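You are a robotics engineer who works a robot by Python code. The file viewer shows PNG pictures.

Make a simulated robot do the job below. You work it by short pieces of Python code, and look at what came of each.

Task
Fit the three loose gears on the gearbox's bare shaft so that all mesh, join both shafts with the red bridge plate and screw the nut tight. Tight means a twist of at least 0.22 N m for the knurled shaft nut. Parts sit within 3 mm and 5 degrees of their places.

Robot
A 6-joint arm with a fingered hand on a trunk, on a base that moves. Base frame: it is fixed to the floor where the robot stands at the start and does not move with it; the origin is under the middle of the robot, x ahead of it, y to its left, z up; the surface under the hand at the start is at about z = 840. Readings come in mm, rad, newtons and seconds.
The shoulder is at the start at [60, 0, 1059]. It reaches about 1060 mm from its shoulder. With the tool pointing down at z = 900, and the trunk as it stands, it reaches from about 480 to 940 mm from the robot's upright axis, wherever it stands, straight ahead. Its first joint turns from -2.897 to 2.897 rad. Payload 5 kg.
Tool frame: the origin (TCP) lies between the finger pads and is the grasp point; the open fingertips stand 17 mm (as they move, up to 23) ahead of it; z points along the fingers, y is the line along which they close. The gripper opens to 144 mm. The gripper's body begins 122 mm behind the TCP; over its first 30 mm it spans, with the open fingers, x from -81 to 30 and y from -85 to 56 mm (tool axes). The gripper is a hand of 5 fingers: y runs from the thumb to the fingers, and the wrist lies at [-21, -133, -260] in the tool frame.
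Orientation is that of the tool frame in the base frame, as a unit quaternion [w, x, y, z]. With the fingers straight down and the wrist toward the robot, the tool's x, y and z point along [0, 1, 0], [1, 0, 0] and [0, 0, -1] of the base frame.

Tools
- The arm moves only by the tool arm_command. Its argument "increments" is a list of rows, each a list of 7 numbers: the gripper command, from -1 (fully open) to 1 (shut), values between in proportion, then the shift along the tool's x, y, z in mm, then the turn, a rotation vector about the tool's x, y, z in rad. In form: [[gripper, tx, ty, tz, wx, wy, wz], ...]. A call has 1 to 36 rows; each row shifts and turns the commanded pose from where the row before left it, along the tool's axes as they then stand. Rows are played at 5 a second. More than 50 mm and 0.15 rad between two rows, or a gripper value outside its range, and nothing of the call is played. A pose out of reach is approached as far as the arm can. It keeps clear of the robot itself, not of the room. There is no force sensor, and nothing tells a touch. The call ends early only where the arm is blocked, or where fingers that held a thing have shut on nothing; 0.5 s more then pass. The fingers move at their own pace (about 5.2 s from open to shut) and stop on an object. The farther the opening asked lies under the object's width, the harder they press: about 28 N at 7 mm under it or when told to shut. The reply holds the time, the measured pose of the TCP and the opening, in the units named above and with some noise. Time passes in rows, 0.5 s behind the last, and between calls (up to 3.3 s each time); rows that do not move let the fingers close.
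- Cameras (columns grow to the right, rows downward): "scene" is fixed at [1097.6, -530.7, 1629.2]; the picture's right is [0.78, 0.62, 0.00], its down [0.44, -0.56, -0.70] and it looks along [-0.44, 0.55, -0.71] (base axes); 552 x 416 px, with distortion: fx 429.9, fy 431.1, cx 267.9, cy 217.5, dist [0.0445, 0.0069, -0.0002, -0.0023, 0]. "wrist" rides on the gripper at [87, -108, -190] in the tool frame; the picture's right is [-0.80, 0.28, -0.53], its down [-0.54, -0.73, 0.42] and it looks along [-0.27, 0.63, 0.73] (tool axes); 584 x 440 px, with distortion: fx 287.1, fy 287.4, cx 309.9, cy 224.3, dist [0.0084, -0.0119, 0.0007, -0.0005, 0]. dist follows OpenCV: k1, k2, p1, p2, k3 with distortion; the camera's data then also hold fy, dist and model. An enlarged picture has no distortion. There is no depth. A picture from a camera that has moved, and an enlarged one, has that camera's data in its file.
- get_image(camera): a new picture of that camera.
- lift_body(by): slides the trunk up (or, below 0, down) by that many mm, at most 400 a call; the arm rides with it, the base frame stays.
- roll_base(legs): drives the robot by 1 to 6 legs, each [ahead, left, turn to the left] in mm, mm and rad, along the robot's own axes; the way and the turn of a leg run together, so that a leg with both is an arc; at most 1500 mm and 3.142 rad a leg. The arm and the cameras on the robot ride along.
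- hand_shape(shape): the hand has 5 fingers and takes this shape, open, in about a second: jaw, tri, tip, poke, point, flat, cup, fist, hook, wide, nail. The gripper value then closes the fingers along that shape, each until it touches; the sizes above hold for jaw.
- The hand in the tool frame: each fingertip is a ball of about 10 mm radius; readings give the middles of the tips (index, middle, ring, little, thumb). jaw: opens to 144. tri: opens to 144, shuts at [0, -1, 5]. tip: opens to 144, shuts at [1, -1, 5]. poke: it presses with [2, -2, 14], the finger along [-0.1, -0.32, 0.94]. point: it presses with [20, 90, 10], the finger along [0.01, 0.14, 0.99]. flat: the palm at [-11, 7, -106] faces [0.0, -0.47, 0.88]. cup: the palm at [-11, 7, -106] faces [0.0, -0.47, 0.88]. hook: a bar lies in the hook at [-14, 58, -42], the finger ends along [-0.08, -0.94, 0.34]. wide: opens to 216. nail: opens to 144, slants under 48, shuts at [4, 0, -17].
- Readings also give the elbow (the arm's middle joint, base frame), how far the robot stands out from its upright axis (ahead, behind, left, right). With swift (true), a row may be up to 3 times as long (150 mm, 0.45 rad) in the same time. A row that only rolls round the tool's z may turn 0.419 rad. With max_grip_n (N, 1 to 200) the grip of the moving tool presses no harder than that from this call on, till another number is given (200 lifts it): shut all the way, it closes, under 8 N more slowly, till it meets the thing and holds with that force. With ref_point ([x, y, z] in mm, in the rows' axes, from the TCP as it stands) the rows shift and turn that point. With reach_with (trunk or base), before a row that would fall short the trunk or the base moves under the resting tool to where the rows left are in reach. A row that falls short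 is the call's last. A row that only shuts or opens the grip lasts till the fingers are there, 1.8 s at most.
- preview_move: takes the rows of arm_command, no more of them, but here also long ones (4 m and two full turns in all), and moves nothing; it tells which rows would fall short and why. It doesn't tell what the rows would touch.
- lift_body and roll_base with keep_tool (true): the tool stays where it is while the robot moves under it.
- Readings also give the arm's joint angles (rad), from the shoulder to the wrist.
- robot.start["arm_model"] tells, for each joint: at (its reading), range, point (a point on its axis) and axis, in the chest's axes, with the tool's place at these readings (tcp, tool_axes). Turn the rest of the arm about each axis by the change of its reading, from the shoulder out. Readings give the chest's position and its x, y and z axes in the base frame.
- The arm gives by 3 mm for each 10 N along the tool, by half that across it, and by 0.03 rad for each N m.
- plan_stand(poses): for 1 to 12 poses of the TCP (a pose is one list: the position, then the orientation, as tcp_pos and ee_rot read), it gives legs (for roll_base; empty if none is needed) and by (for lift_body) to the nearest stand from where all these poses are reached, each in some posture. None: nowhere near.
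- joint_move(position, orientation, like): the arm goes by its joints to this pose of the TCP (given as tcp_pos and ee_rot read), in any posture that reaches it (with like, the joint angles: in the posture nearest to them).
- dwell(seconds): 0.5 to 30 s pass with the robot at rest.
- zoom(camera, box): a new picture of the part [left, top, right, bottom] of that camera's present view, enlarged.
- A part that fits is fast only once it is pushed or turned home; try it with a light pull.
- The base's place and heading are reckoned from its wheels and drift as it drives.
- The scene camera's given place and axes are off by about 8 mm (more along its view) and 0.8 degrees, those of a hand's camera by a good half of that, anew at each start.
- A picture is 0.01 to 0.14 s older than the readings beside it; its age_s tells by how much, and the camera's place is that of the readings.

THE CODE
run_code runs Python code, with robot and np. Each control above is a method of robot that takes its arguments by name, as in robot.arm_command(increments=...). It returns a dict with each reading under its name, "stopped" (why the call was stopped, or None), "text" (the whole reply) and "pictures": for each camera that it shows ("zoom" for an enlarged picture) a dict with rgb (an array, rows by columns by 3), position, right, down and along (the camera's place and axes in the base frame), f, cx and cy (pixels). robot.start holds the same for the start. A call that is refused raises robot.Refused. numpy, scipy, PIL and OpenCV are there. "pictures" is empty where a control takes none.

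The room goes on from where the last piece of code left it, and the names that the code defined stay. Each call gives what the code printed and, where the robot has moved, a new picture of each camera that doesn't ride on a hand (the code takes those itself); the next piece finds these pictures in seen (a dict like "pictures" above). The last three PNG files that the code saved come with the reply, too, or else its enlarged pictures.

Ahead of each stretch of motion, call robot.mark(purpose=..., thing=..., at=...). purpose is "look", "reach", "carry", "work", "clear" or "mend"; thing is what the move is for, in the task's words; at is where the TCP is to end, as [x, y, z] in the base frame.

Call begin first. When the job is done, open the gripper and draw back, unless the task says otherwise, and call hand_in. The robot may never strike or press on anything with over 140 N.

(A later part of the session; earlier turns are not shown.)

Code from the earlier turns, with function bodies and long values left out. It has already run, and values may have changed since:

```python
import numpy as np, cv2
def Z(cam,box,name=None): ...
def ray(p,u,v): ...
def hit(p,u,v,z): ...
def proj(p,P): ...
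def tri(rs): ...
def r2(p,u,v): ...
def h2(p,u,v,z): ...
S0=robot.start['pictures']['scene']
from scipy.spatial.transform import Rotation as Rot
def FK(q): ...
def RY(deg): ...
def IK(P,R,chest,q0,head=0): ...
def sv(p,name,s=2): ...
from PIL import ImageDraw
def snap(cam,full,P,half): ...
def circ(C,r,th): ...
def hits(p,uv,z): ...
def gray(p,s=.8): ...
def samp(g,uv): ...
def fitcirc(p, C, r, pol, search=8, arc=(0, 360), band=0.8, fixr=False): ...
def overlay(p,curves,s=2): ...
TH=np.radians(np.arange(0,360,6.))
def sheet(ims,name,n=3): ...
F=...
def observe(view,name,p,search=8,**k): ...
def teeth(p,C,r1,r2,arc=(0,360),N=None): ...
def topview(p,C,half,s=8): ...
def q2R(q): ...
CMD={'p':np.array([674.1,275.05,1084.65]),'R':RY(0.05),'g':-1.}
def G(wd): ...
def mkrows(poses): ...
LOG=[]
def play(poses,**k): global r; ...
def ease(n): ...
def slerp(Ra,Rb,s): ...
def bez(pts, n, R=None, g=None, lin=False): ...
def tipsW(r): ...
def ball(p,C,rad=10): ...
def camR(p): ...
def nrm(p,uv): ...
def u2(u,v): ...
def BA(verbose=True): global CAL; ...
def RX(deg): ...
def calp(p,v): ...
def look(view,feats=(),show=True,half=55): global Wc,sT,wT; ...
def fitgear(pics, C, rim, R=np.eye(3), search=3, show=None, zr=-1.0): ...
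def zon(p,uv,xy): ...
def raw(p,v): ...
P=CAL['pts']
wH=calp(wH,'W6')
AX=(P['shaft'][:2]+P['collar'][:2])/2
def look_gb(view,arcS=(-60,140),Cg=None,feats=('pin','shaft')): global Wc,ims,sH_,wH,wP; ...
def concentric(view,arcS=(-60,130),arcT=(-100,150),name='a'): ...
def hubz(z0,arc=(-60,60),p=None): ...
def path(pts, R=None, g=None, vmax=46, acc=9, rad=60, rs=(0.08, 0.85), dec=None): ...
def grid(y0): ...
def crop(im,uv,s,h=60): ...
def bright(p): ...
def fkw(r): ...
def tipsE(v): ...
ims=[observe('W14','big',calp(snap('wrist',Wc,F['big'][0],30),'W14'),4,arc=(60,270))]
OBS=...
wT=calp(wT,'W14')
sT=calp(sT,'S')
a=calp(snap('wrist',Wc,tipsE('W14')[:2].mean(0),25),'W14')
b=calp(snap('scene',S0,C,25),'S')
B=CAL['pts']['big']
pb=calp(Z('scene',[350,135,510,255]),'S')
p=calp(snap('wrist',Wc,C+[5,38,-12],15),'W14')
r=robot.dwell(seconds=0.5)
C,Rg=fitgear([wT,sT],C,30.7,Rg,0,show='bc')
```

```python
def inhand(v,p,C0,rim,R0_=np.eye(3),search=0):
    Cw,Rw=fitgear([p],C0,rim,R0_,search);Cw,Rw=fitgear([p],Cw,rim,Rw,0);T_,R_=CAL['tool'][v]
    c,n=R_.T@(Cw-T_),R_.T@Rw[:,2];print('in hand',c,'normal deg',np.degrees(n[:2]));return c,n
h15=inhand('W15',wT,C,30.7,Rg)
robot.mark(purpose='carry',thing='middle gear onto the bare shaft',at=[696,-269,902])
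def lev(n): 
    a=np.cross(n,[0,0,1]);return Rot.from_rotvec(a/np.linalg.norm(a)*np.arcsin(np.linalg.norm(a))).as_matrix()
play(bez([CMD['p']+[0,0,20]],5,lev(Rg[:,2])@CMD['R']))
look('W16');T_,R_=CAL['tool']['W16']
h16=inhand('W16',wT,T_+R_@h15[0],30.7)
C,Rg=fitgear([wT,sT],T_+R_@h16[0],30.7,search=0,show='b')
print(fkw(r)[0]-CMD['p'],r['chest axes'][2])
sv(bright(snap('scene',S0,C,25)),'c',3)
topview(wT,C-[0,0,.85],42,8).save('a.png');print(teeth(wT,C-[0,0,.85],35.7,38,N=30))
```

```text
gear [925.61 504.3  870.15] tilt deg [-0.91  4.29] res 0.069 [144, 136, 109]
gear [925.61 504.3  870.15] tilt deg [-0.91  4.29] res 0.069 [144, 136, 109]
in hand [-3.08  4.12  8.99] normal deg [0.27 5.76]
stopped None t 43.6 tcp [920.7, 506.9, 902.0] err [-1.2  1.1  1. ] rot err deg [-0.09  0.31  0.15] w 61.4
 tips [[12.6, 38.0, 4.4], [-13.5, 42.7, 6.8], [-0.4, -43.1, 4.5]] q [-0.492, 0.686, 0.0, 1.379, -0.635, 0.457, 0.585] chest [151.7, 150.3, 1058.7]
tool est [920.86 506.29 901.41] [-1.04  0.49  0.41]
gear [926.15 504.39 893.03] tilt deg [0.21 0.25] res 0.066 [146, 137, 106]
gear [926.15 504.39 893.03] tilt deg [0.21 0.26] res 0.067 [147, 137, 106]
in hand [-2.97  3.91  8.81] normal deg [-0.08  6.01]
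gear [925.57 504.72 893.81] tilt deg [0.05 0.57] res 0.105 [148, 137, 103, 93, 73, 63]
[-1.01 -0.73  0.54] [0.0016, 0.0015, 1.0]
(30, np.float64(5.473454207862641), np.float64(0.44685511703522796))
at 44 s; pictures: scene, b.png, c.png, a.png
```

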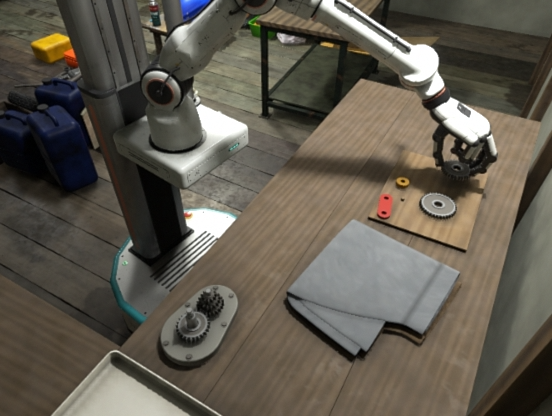

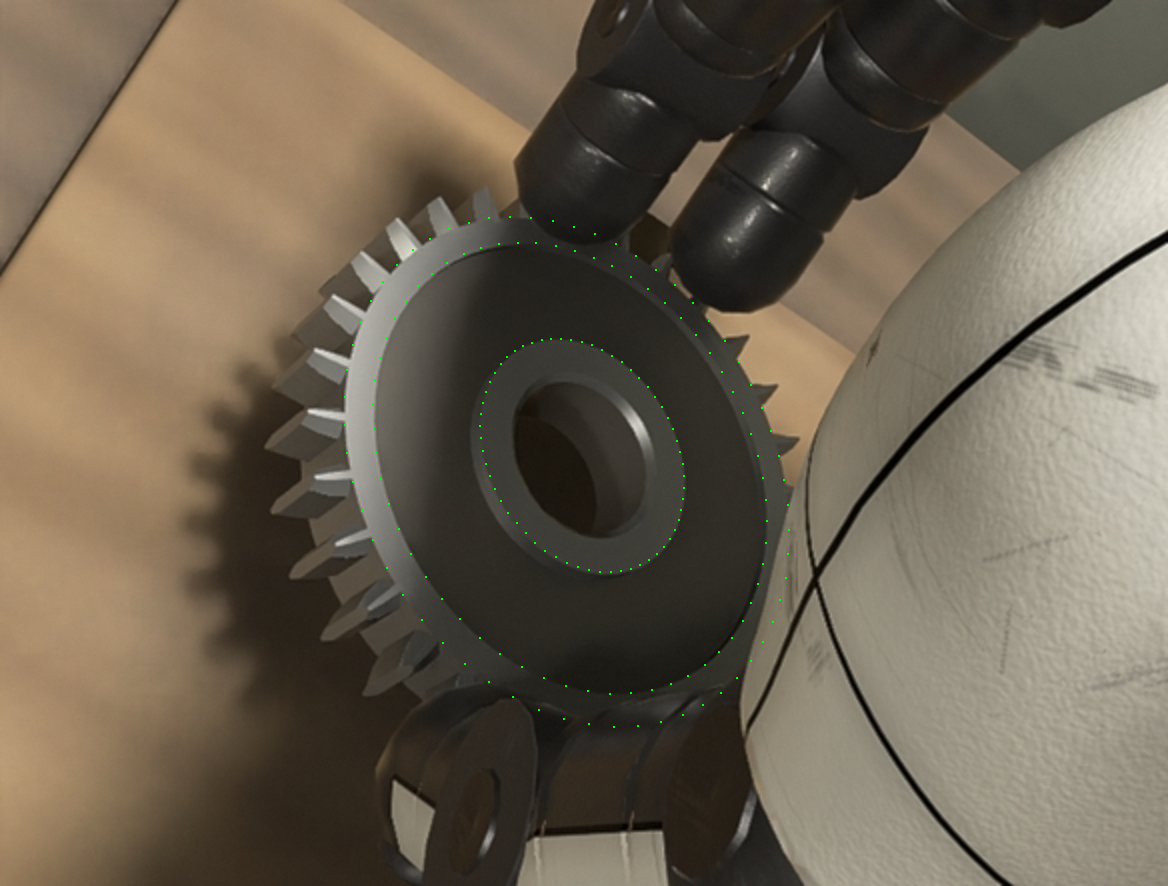

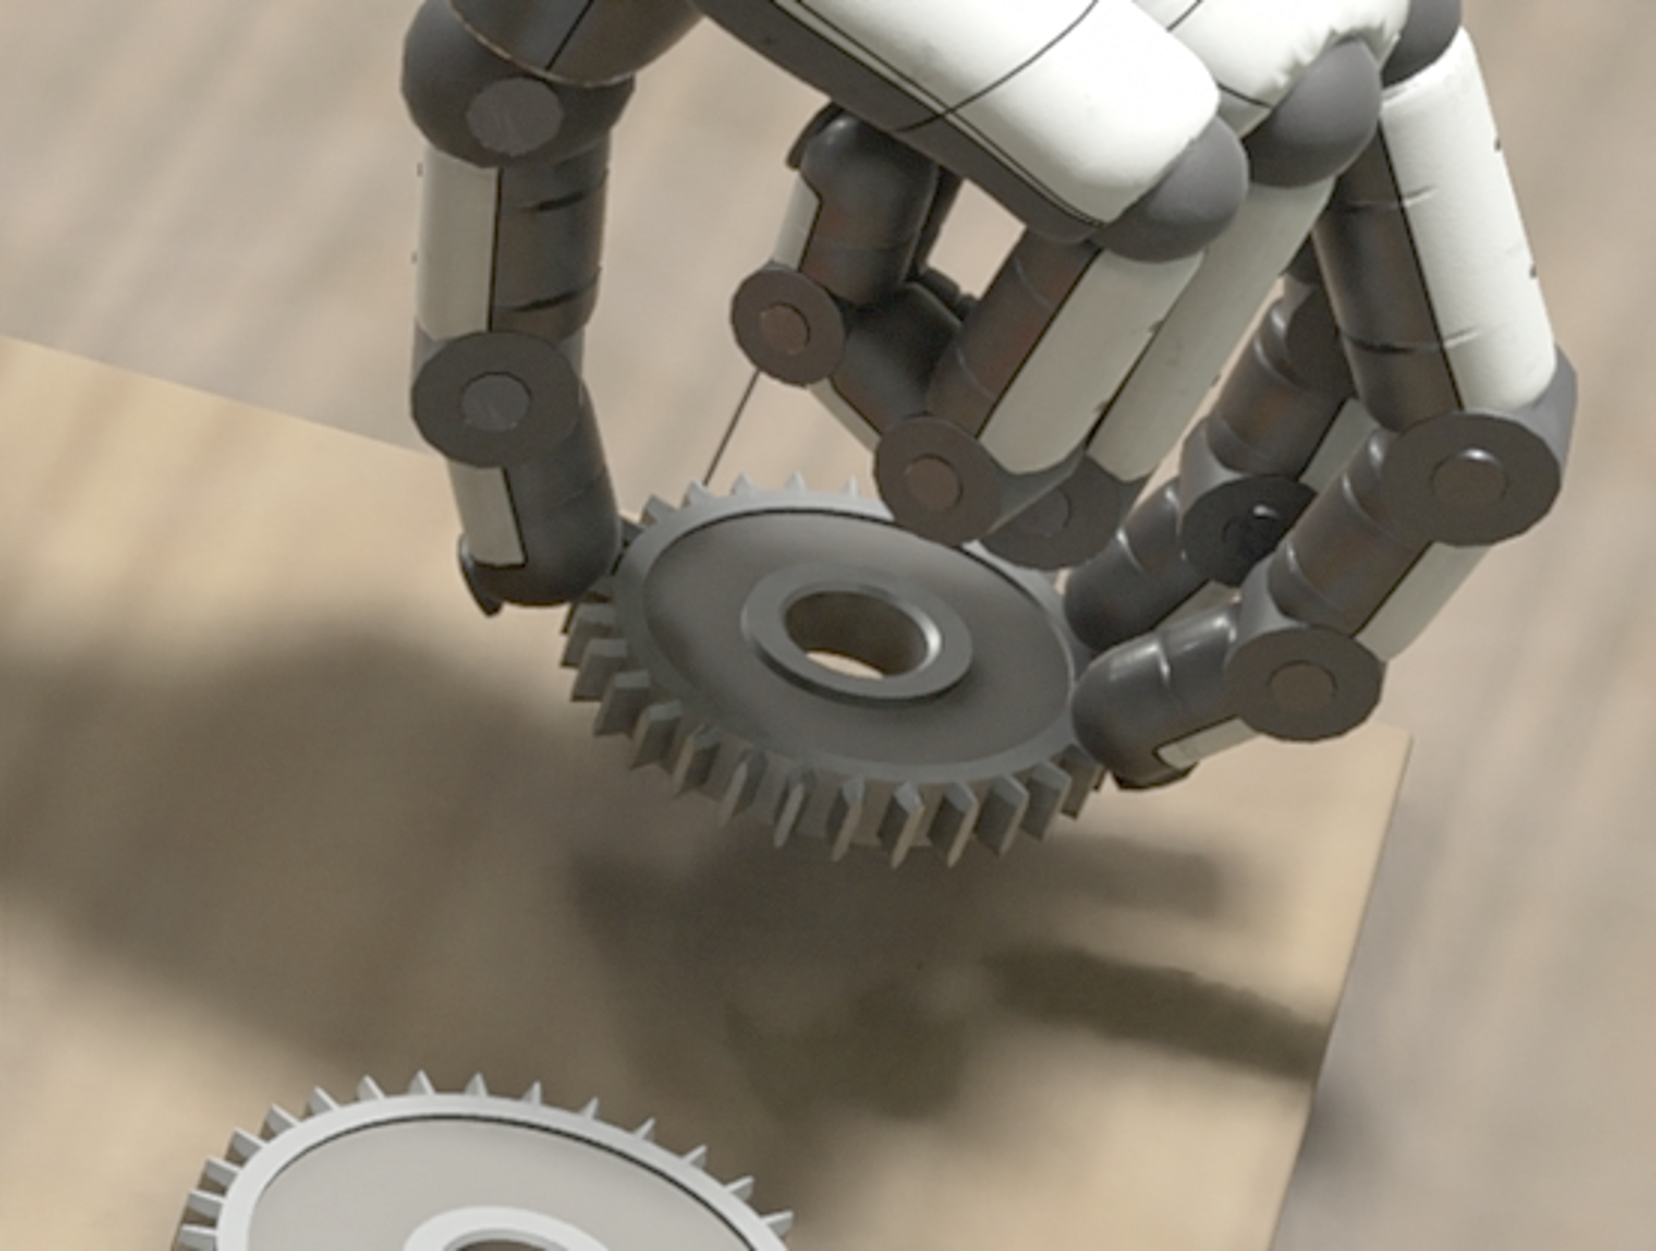

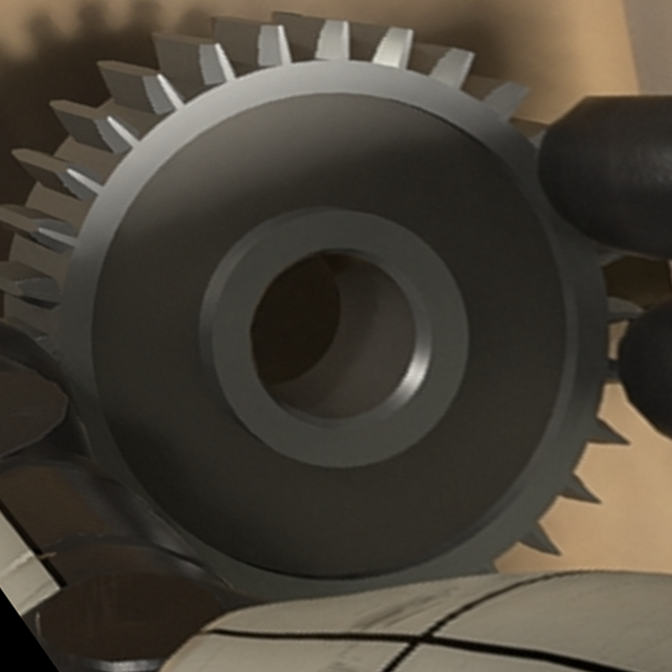

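```python
def RZ(deg): return Rot.from_euler('z',deg,degrees=True).as_matrix()
ARM=np.array([1.7,0,.8])
Rt=RZ(-7.8)@Rot.from_rotvec(np.radians([-.15,-.45,0])).as_matrix()@CMD['R']
T=np.r_[AX,929.8]-Rt@[-2.9,3.7,8.5]-ARM
ps=path([CMD['p']+[0,0,40],T+[0,0,55],T],Rt,vmax=40,acc=5,dec=4,rad=[(40,80),(80,28)])
print(len(ps),robot.preview_move(increments=mkrows(ps))['text']);print(np.array([p[0] for p in ps[-10:]])-T)
play(ps)
look_gb('W17');sv(wH,'b');sv(sH_,'c')
off=concentric('W17')
```

```text
31 every row is in reach
fingertips at the last pose, as now bent (base frame): [[733.0, -252.0, 937.0], [740.0, -277.0, 937.0], [682.0, -305.0, 1030.0], [680.0, -321.0, 1036.0], [654.0, -271.0, 929.0]]
[[ 34.51 117.25  47.26]
 [ 25.14  85.43  49.36]
 [ 16.86  57.29  50.71]
 [  9.67  32.86  49.5 ]
 [  3.76  12.77  44.34]
 [  0.24   0.81  32.41]
 [  0.     0.    18.58]
 [  0.     0.     8.53]
 [  0.     0.     2.34]
 [  0.     0.     0.  ]]
stopped None t 50.6 tcp [695.7, -266.9, 937.8] err [1.41 0.59 0.78] rot err deg [-0.05  0.12 -0.04] w 62.6
 tips [[10.4, 38.4, 5.2], [-12.6, 43.4, 5.9], [-0.5, -43.8, 4.4]] q [0.946, 0.431, 0.0, 1.693, 0.695, 0.939, -1.871] chest [149.8, 147.6, 1058.9]
hub [ 699.16 -269.75  929.93] 16.15 0.173 shaft [ 700.28 -270.11  929.93] 4.99 0.026
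hub [ 700.71 -270.04  929.93] 15.66 0.034 shaft [ 700.62 -269.86  929.93] 5.05 0.027
offset [-0.44  0.06 -0.85] res [ 0.04  0.07 -0.04 -0.07]
at 51 s; pictures: scene, b.png, c.png, a.png
```

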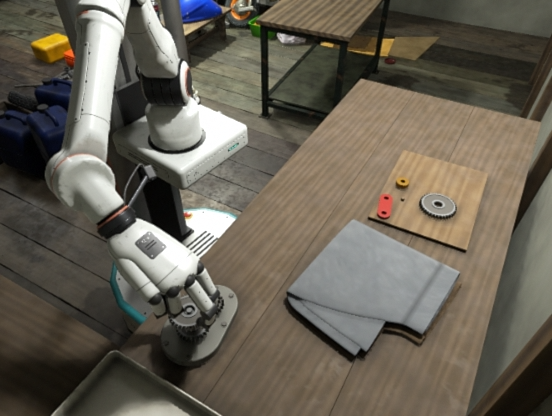

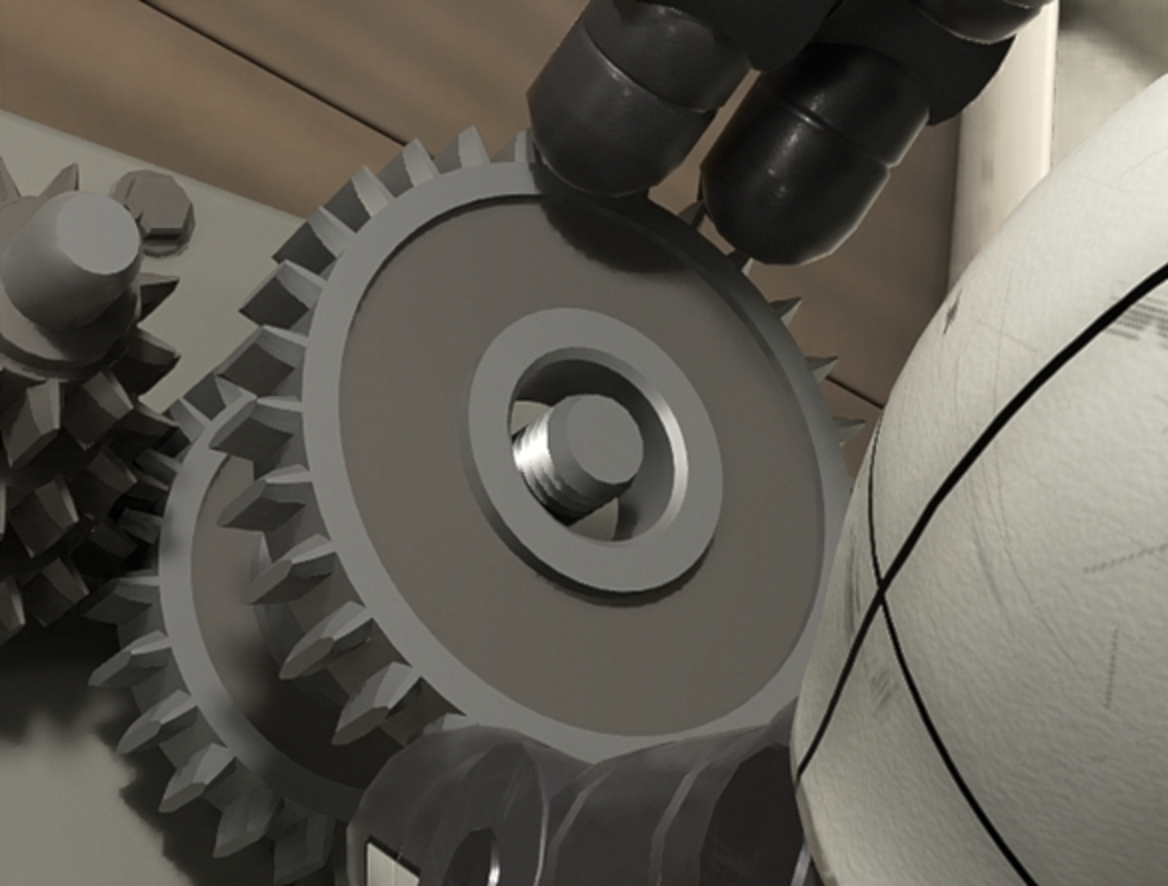

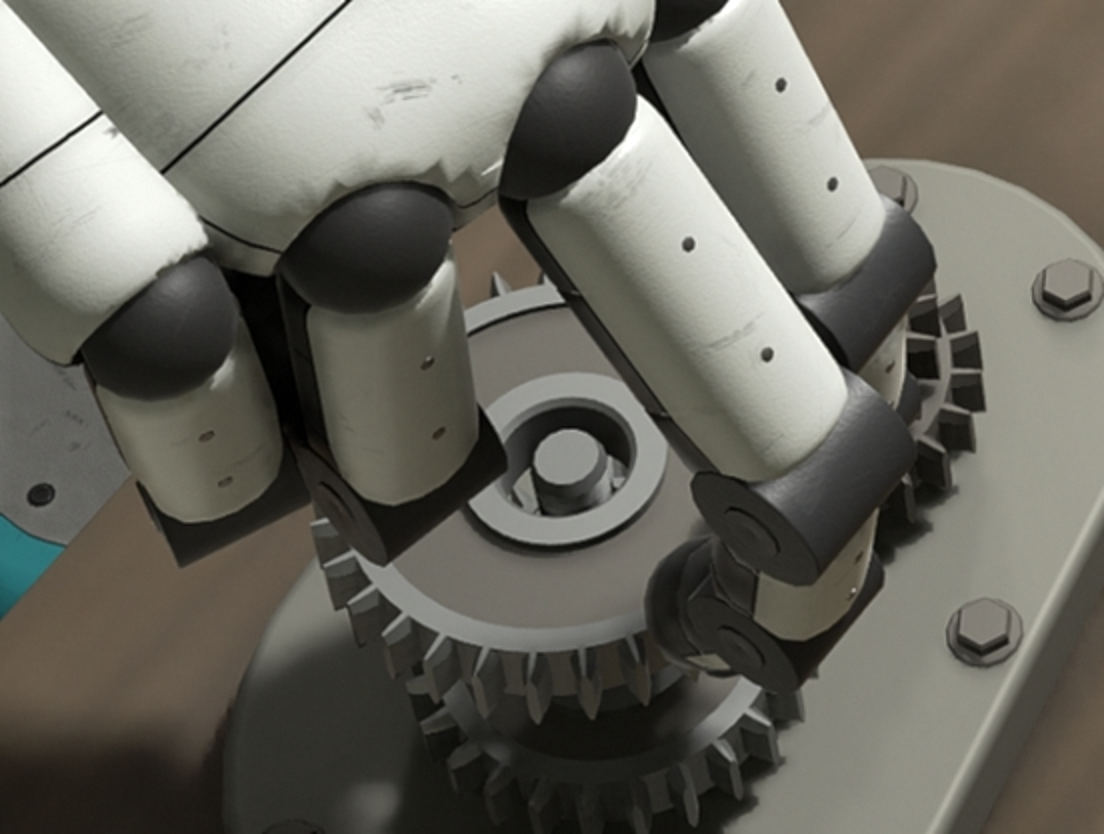

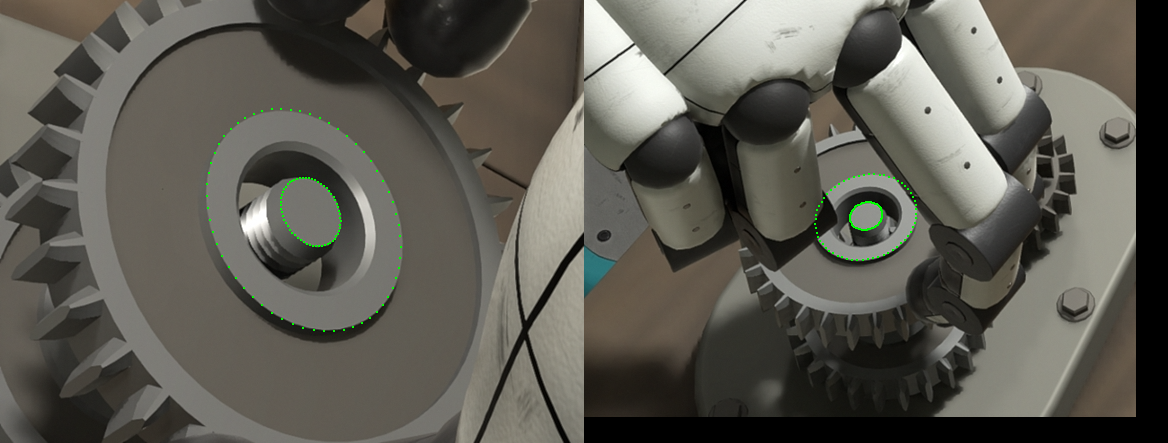

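```python
def gbpose(view,rim,name,tilts=((0,0),(-2,0),(2,0),(0,2),(0,-2),(-2,2),(2,2))):
    global wH,sH_
    observe(view,'pin',calp(snap('wrist',Wc,F['pin'][0],20),view),3);observe(view,'shaft',calp(snap('wrist',Wc,F['shaft'][0],20),view),3);BA(False)
    wH=calp(wH,view);sH_=calp(sH_,'S')
    Ch=fitcirc(wH,CAL['pts']['shaft'],16.08,1,4)[0];Cw,Rw=Ch,np.eye(3)
    for i in range(4): Cw,Rw=fitgear([wH],Cw,rim,Rw,0,zr=-.85)
    Cs,Rs=fitgear([wH,sH_],Cw,rim,Rw,0,zr=-.85,show='bc')
    F[name]=(Cs.copy(),16.05,1)
    OBS.extend([(view,name,wH,proj(wH,Cw)[0],1),('S',name,sH_,proj(sH_,fitgear([sH_],Cs,rim,Rs,0,zr=-.85)[0])[0],1)]);BA(False)
    wH=calp(wH,view);o=CAL['pts'][name]-CAL['pts']['shaft'];print('offset',o,'tool-cmd',CAL['tool'][view][0]-CMD['p'])
    return CAL['pts'][name],Rw,o
C,Rg,off=gbpose('W17',30.6,'g17')
def gearview(p,C,R,half,s=8):
    q=dict(p);q['position']=R.T@(p['position']-C)
    for k in('right','down','along'):q[k]=R.T@p[k]
    im=topview(q,[0,0,-.85],half,s);d=ImageDraw.Draw(im);a=np.radians(98.2);c=half*s
    d.line([c,c,c+c*np.cos(a),c-c*np.sin(a)],fill=(0,255,0));return im
gearview(wH,C,Rg,42).save('a.png')
```

```text
W17 pin [ 692.   -213.15  920.86] 4.53 0.018
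W17 shaft [ 700.38 -270.16  929.81] 5.0 0.03
gear [ 699.54 -269.57  929.75] tilt deg [-2.02 -0.39] res 0.076 [180, 157, 118]
gear [ 699.54 -269.57  929.76] tilt deg [-2.02 -0.39] res 0.076 [180, 157, 118]
gear [ 699.54 -269.57  929.76] tilt deg [-2.02 -0.39] res 0.076 [180, 157, 118]
gear [ 699.54 -269.57  929.76] tilt deg [-2.02 -0.39] res 0.076 [180, 157, 118]
gear [ 699.94 -269.91  929.1 ] tilt deg [-2.11 -0.6 ] res 0.117 [180, 158, 117, 121, 70, 66]
gear [ 701.6  -271.34  932.07] tilt deg [-2.99 -0.08] res 0.088 [122, 67, 68]
offset [-0.6  -0.03 -0.79] tool-cmd [1.18 0.18 0.83]
at 51 s; pictures: b.png, c.png, a.png
```

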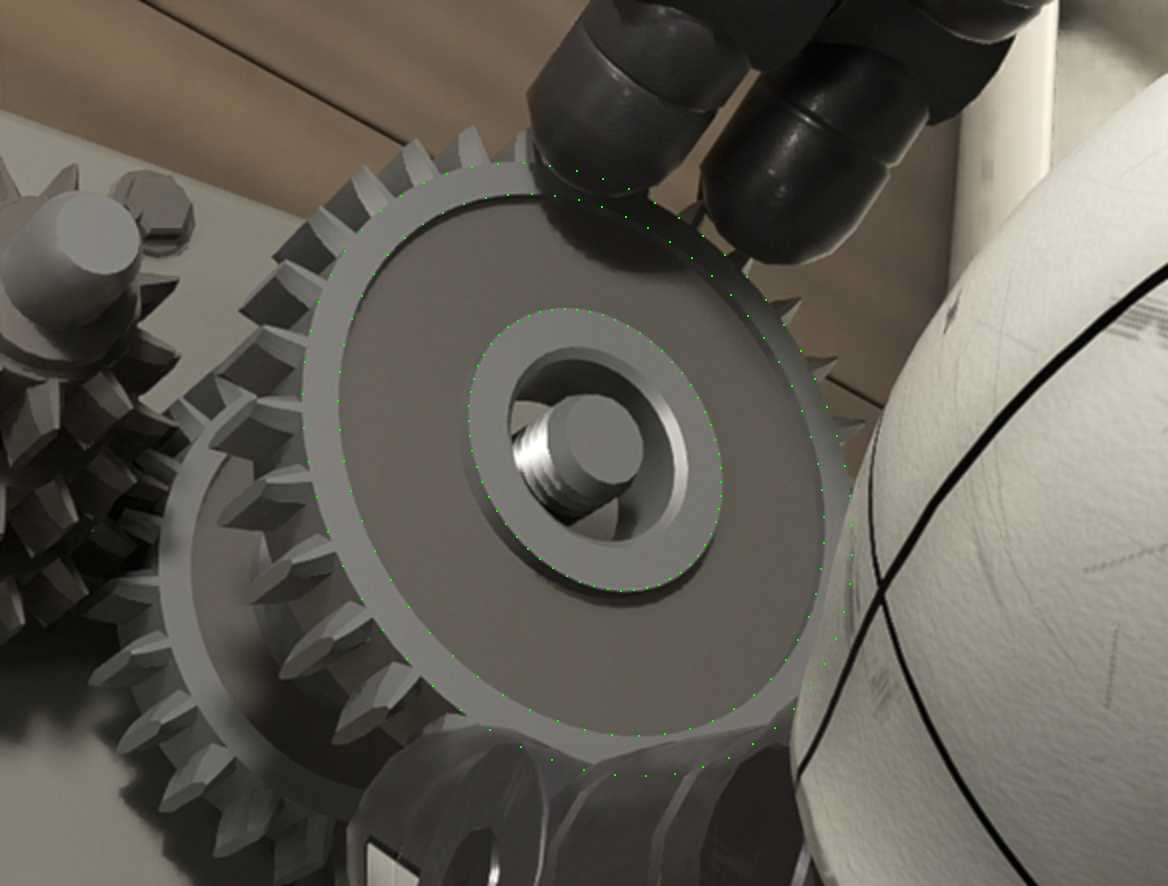

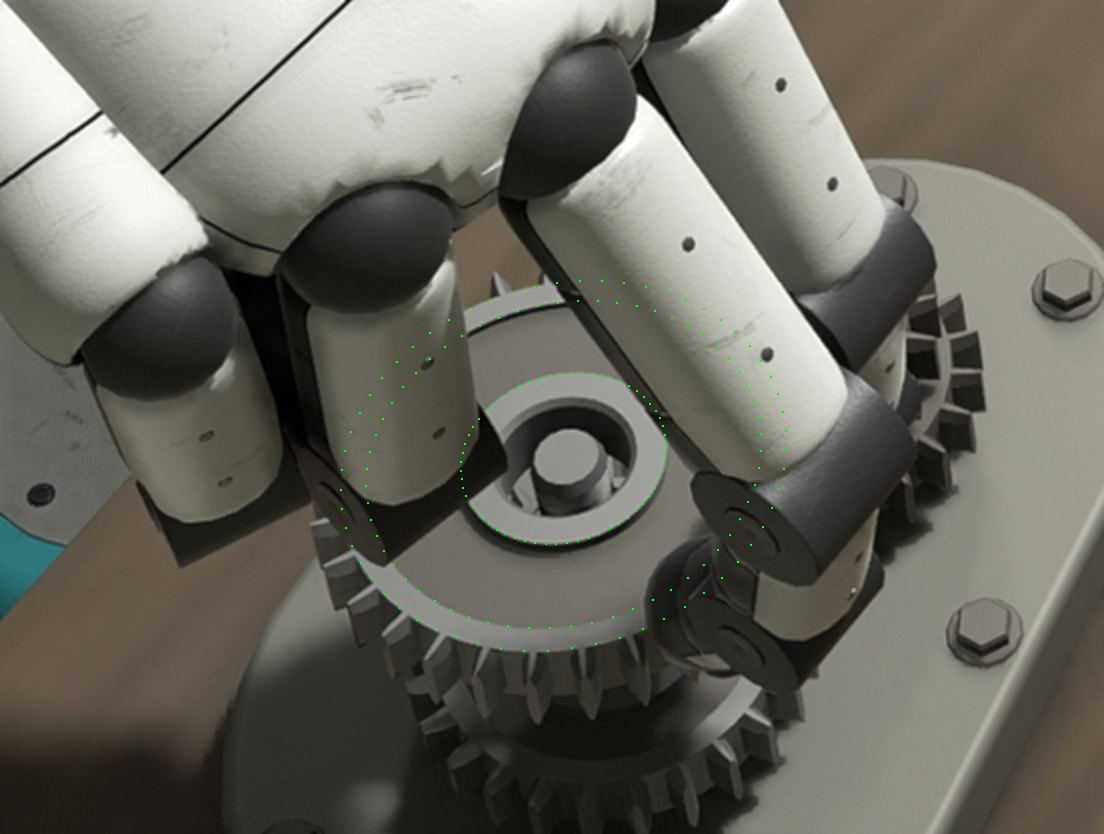

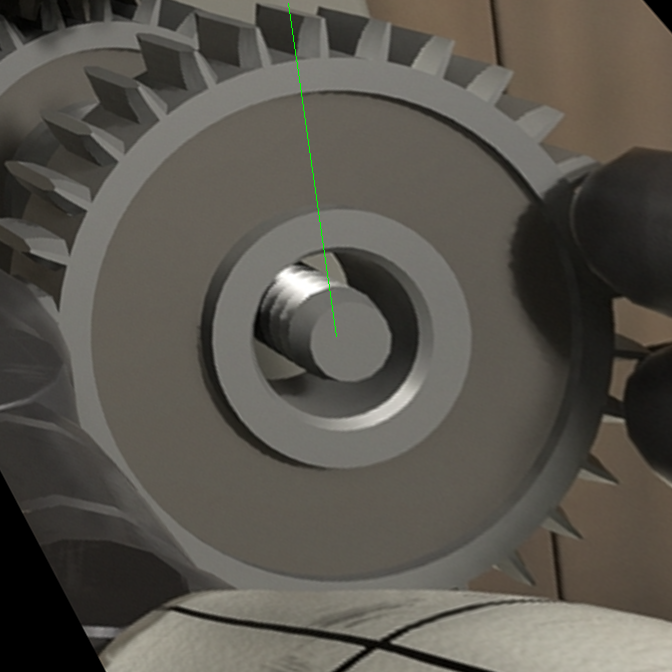

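```python
L_=lev(Rg[:,2]);Tt=CAL['tool']['W17'][0]
T=CMD['p']+(C+L_@(Tt-C)-Tt)-[off[0],off[1],0];Rn=L_@CMD['R'];print(T-CMD['p'],C)
play([(T-[0,0,z],Rn,CMD['g']) for z in (1,3,5.5,8,11,15,19,22.5,26,29.5,32.5,34.5,35.2)])
look_gb('W18');sv(wH,'a');hubz(894.5,arc=(-100,100)).save('b.png')
```

```text
[ 0.66 -0.29  0.13] [ 700.13 -270.13  928.88]
stopped None t 53.5 tcp [697.6, -268.0, 902.1] err [ 2.64 -0.22  0.16] rot err deg [-0.13  0.13 -0.08] w 62.1
 tips [[11.6, 38.4, 4.7], [-13.2, 42.8, 4.4], [-0.5, -43.8, 4.4]] q [0.949, 0.499, 0.0, 1.684, 0.731, 0.934, -1.908] chest [149.9, 147.5, 1058.9]
hub z (np.float64(894.4227471190904), np.float64(0.07943731886828813)) 0.05539491790640483
at 54 s; pictures: scene, a.png, b.png
```

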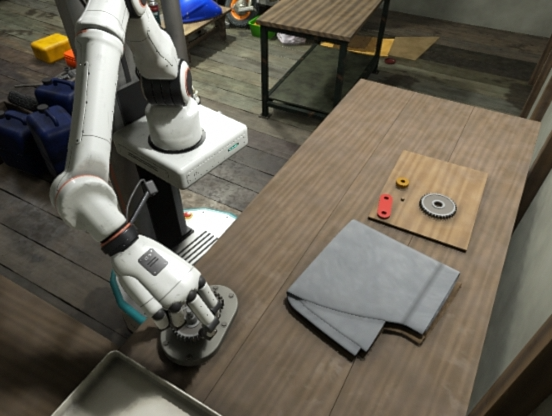

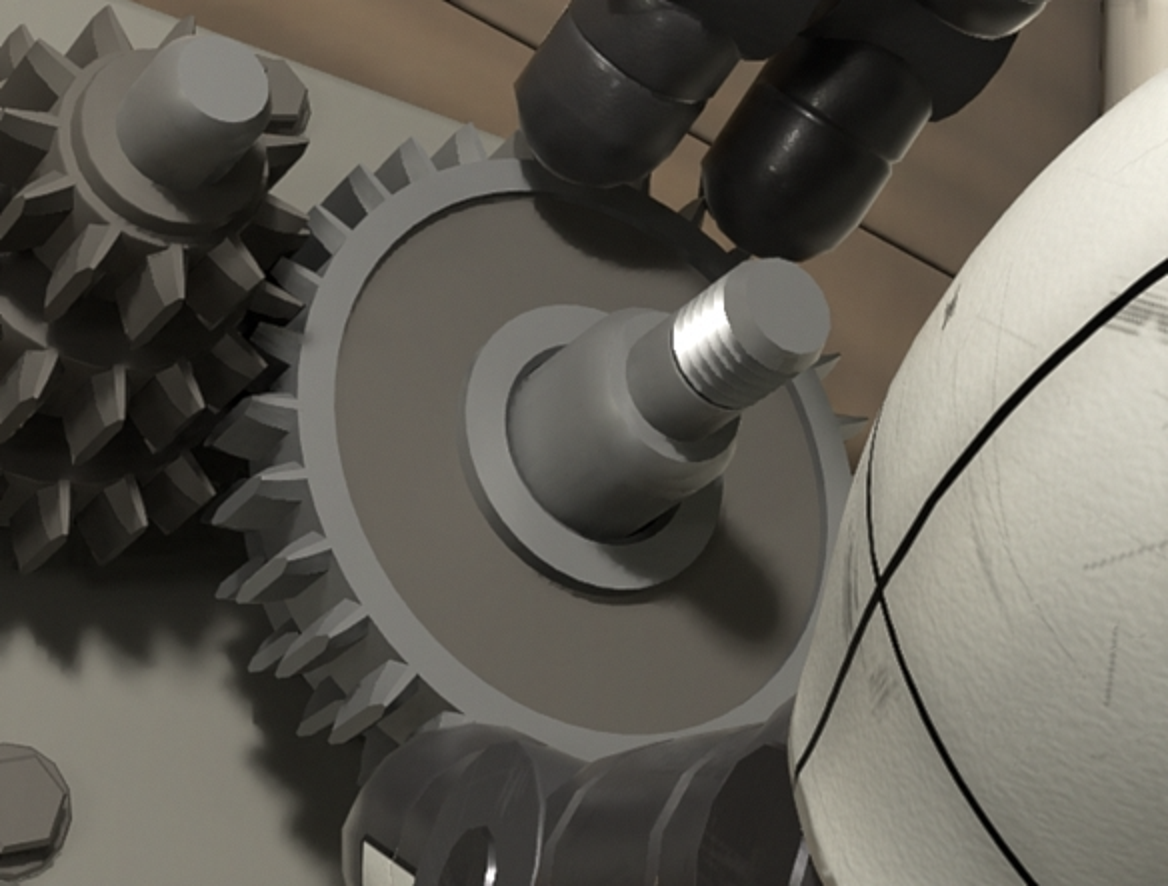

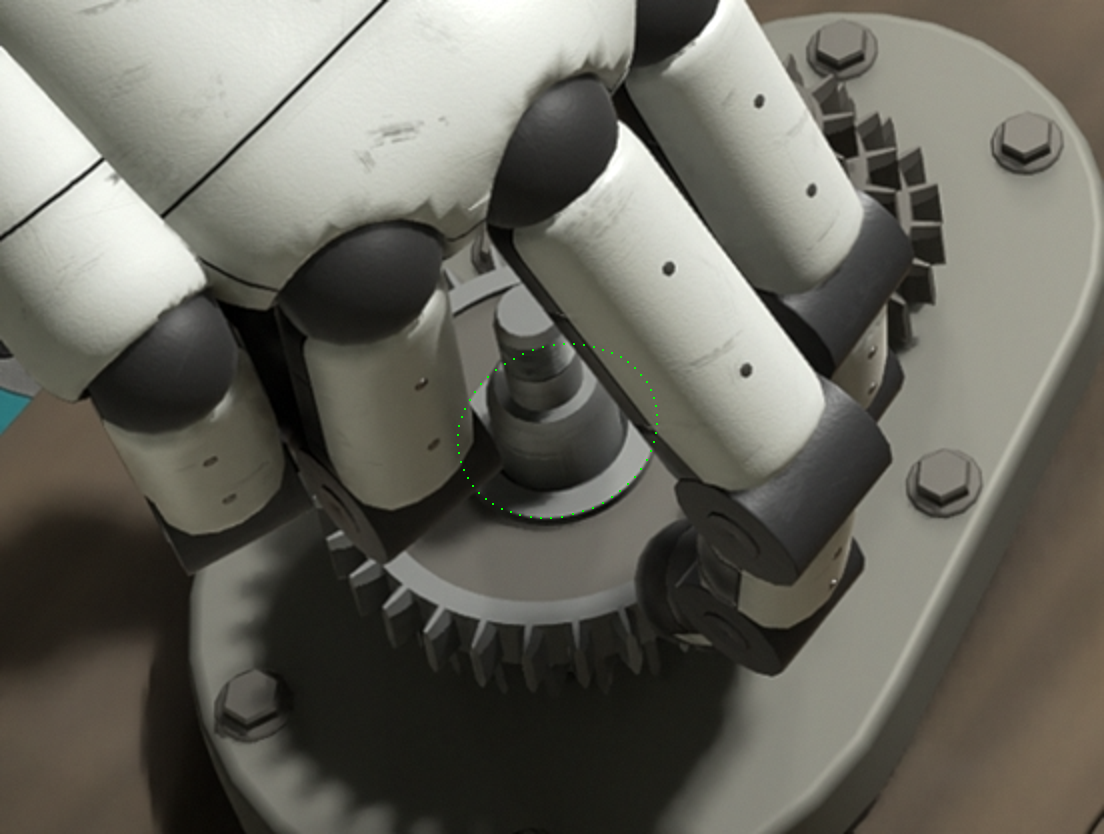

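```python
robot.mark(purpose='clear',thing='middle gear',at=list(CMD['p']+[0,0,58]))
play([(CMD['p'],CMD['R'],G(88))]+path([CMD['p']+[0,0,58]],g=G(101)))
Tb=np.array([937.0,369.7,873])
robot.mark(purpose='reach',thing='large loose gear',at=[937,369.7,868])
ps=path([CMD['p']+[0,0,20],Tb+[0,0,85],Tb],RY(6.8)@RX(-.2),rad=[(20,60),(130,55)],dec=6)
print(len(ps),robot.preview_move(increments=mkrows(ps))['text'])
play(ps)
look('W19',('big',))
print(CAL['pts']['big']-CAL['tool']['W19'][0],r['chest axes'][2]);print(tipsE('W19')-CAL['pts']['big'])
print(teeth(wT,CAL['pts']['big']-[0,0,.85],42,44.5,N=35))
sG=calp(snap('scene',S0,[699,-250,890],60),'S')
hubz(894.5,arc=(-130,80),p=sG).save('a.png')
overlay(bright(wT),[ball(wT,c) for c in tipsE('W19')]).save('b.png')
sheet([topview(wT,CAL['pts']['big']-[0,0,.85],48,7),topview(sG,[*P['pin'][:2],907.5],42,8)],'c')
```

```text
stopped None t 56.7 tcp [696.6, -267.5, 961.0] err [1.64 0.28 1.06] rot err deg [-0.13  0.13 -0.08] w 98.8
 tips [[12.2, 59.3, 5.1], [-13.1, 60.8, 4.5], [0.4, -62.0, 3.3]] q [0.951, 0.426, 0.0, 1.641, 0.621, 1.018, -1.808] chest [149.7, 147.6, 1058.9]
23 every row is in reach
fingertips at the last pose, as now bent (base frame): [[996.0, 389.0, 868.0], [1000.0, 365.0, 868.0], [932.0, 334.0, 951.0], [932.0, 318.0, 961.0], [876.0, 363.0, 869.0]]
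stopped None t 62.4 tcp [937.8, 370.4, 873.0] err [0.8 0.7 0. ] rot err deg [0.06 0.12 0.01] w 98.9
 tips [[12.2, 59.3, 5.1], [-13.1, 60.8, 4.5], [0.4, -62.0, 3.3]] q [-0.295, 0.674, 0.0, 1.436, -0.389, 0.468, 0.276] chest [152.2, 150.2, 1059.4]
W19 big [938.78 369.51 866.97] 15.93 0.041
tool est [937.89 370.57 873.07] [0.89 0.87 0.07]
[-0.43 -0.57 -6.2 ] [0.0016, 0.001, 1.0]
[[ 57.91  19.61   1.27]
 [ 62.35  -5.35   1.74]
 [-61.19  -6.23   2.79]]
(35, np.float64(6.742416587344449), np.float64(0.7732434731090667))
hub z (np.float64(893.9825306839824), np.float64(0.32705212787935667)) 0.04090396805104035
at 62 s; pictures: scene, a.png, b.png, c.png
```

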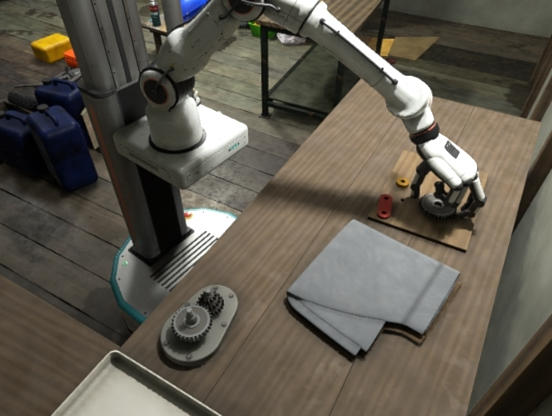

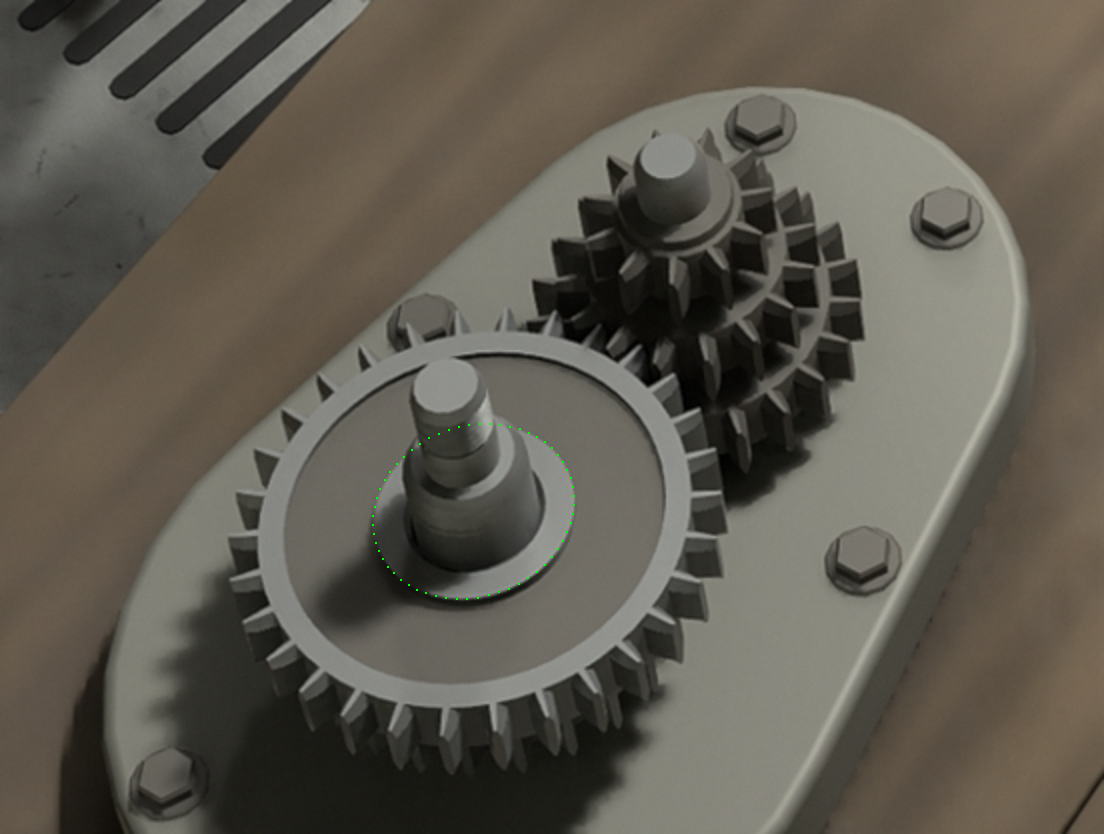

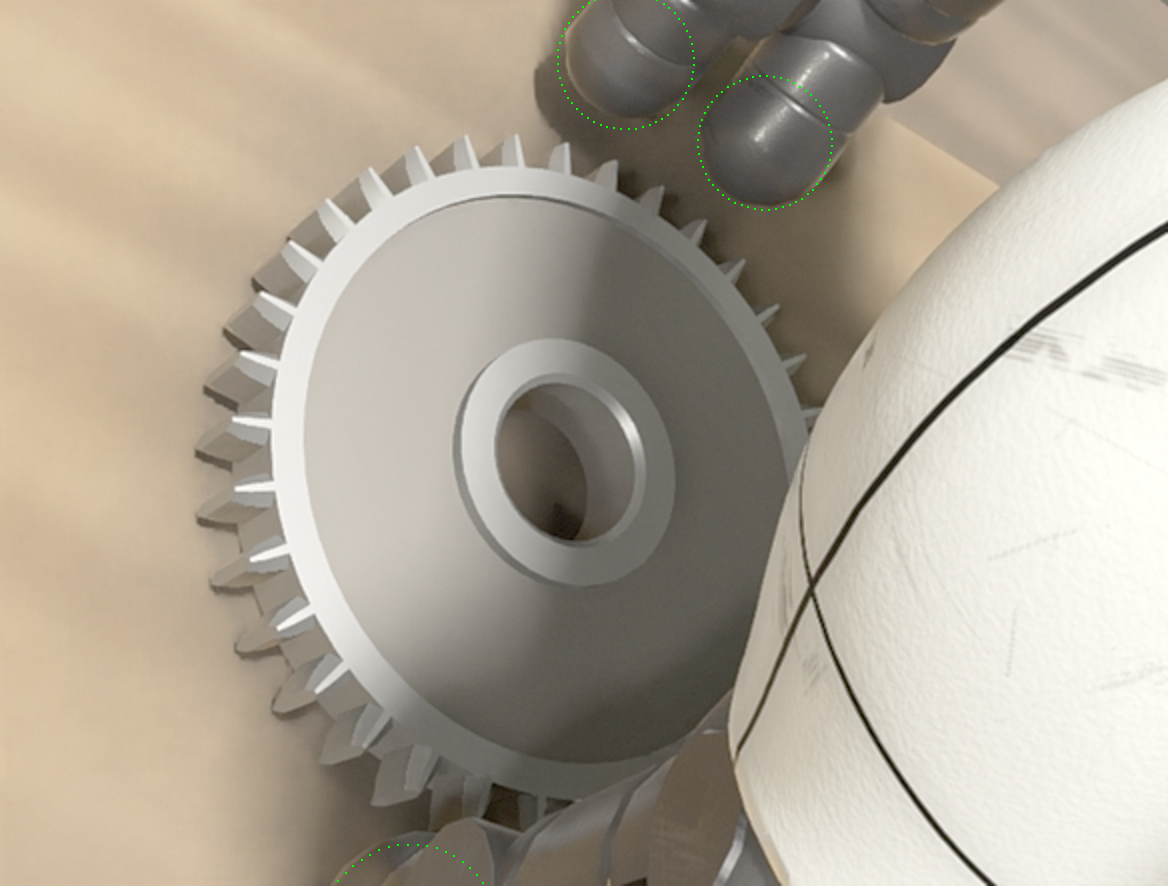

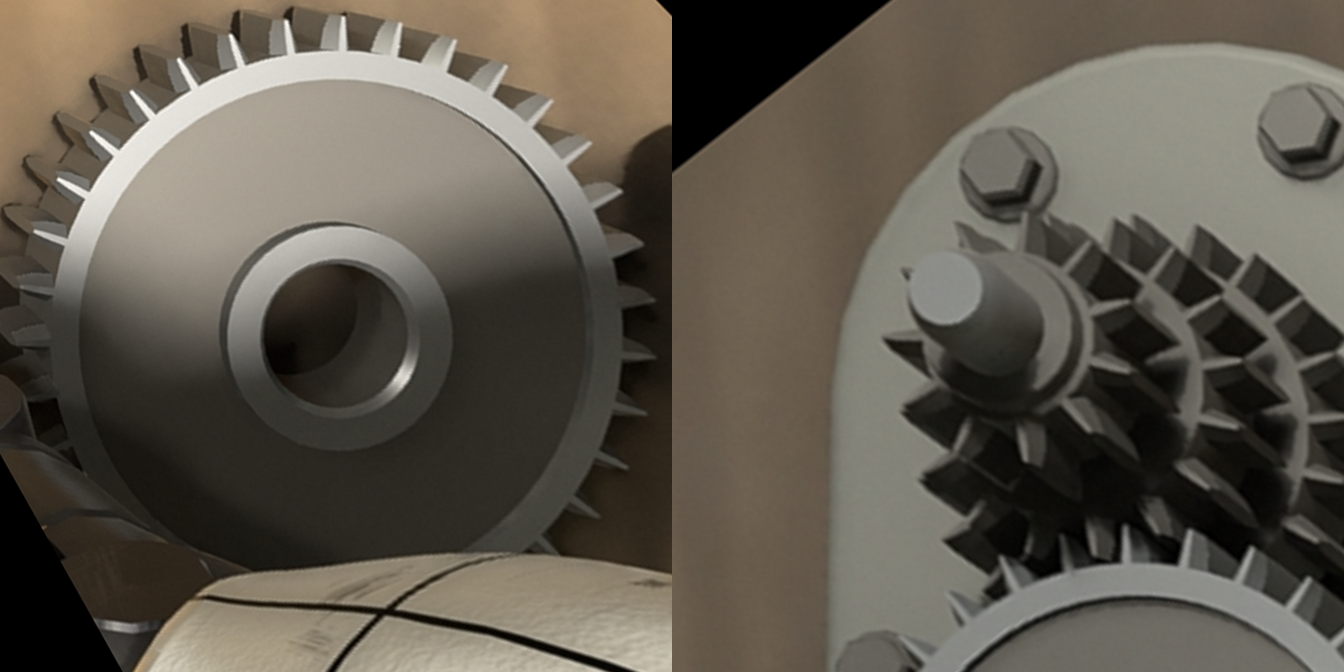

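```python
ps=bez([[936.0,369.1,867.7]],3,g=G(92))
ps+=[(ps[-1][0],ps[-1][1],G(62))]*4
play(ps,max_grip_n=28)
look('W20')
C,Rg=fitgear([wT],CAL['pts']['big'],36.9,search=4,zr=-.85)
h20=inhand('W20',wT,C,36.9,Rg)
print(fkw(r)[0]-CMD['p'],r['chest axes'][2],r['fingertips'][2]);print(tipsE('W20')-C,np.linalg.norm((tipsE('W20')-C)[:,:2],axis=1))
overlay(bright(wT),[ball(wT,c) for c in tipsE('W20')]).save('b.png')
overlay(bright(sT),[ball(sT,c) for c in tipsE('W20')],3).save('c.png')
```

```text
stopped None t 65.0 tcp [935.9, 369.1, 870.0] err [-0.1  0.   2.3] rot err deg [0.06 0.12 0.01] w 79.8
 tips [[14.0, 50.7, 6.3], [-12.7, 50.9, 5.4], [-0.4, -52.0, 4.1]] q [-0.295, 0.675, 0.0, 1.445, -0.389, 0.457, 0.281] chest [151.9, 150.1, 1059.4]
tool est [935.49 369.65 868.8 ] [-0.51  0.55  1.1 ]
gear [936.43 369.81 866.72] tilt deg [-0.03 -0.26] res 0.074 [180, 114, 110]
gear [936.52 369.73 866.59] tilt deg [ 0.16 -0.5 ] res 0.073 [180, 108, 109]
gear [936.51 369.74 866.62] tilt deg [ 0.15 -0.49] res 0.074 [180, 109, 109]
in hand [-0.04  1.02  2.18] normal deg [ 0.11 -0.46]
[-0.    0.77  2.08] [0.0013, 0.0009, 1.0] [-35.4, -9.5, -91.0]
[[ 47.78  19.69  -4.13]
 [ 51.1   -6.8   -3.33]
 [-52.53  -6.61  -2.06]] [51.68 51.55 52.95]
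at 65 s; pictures: scene, b.png, c.png
```

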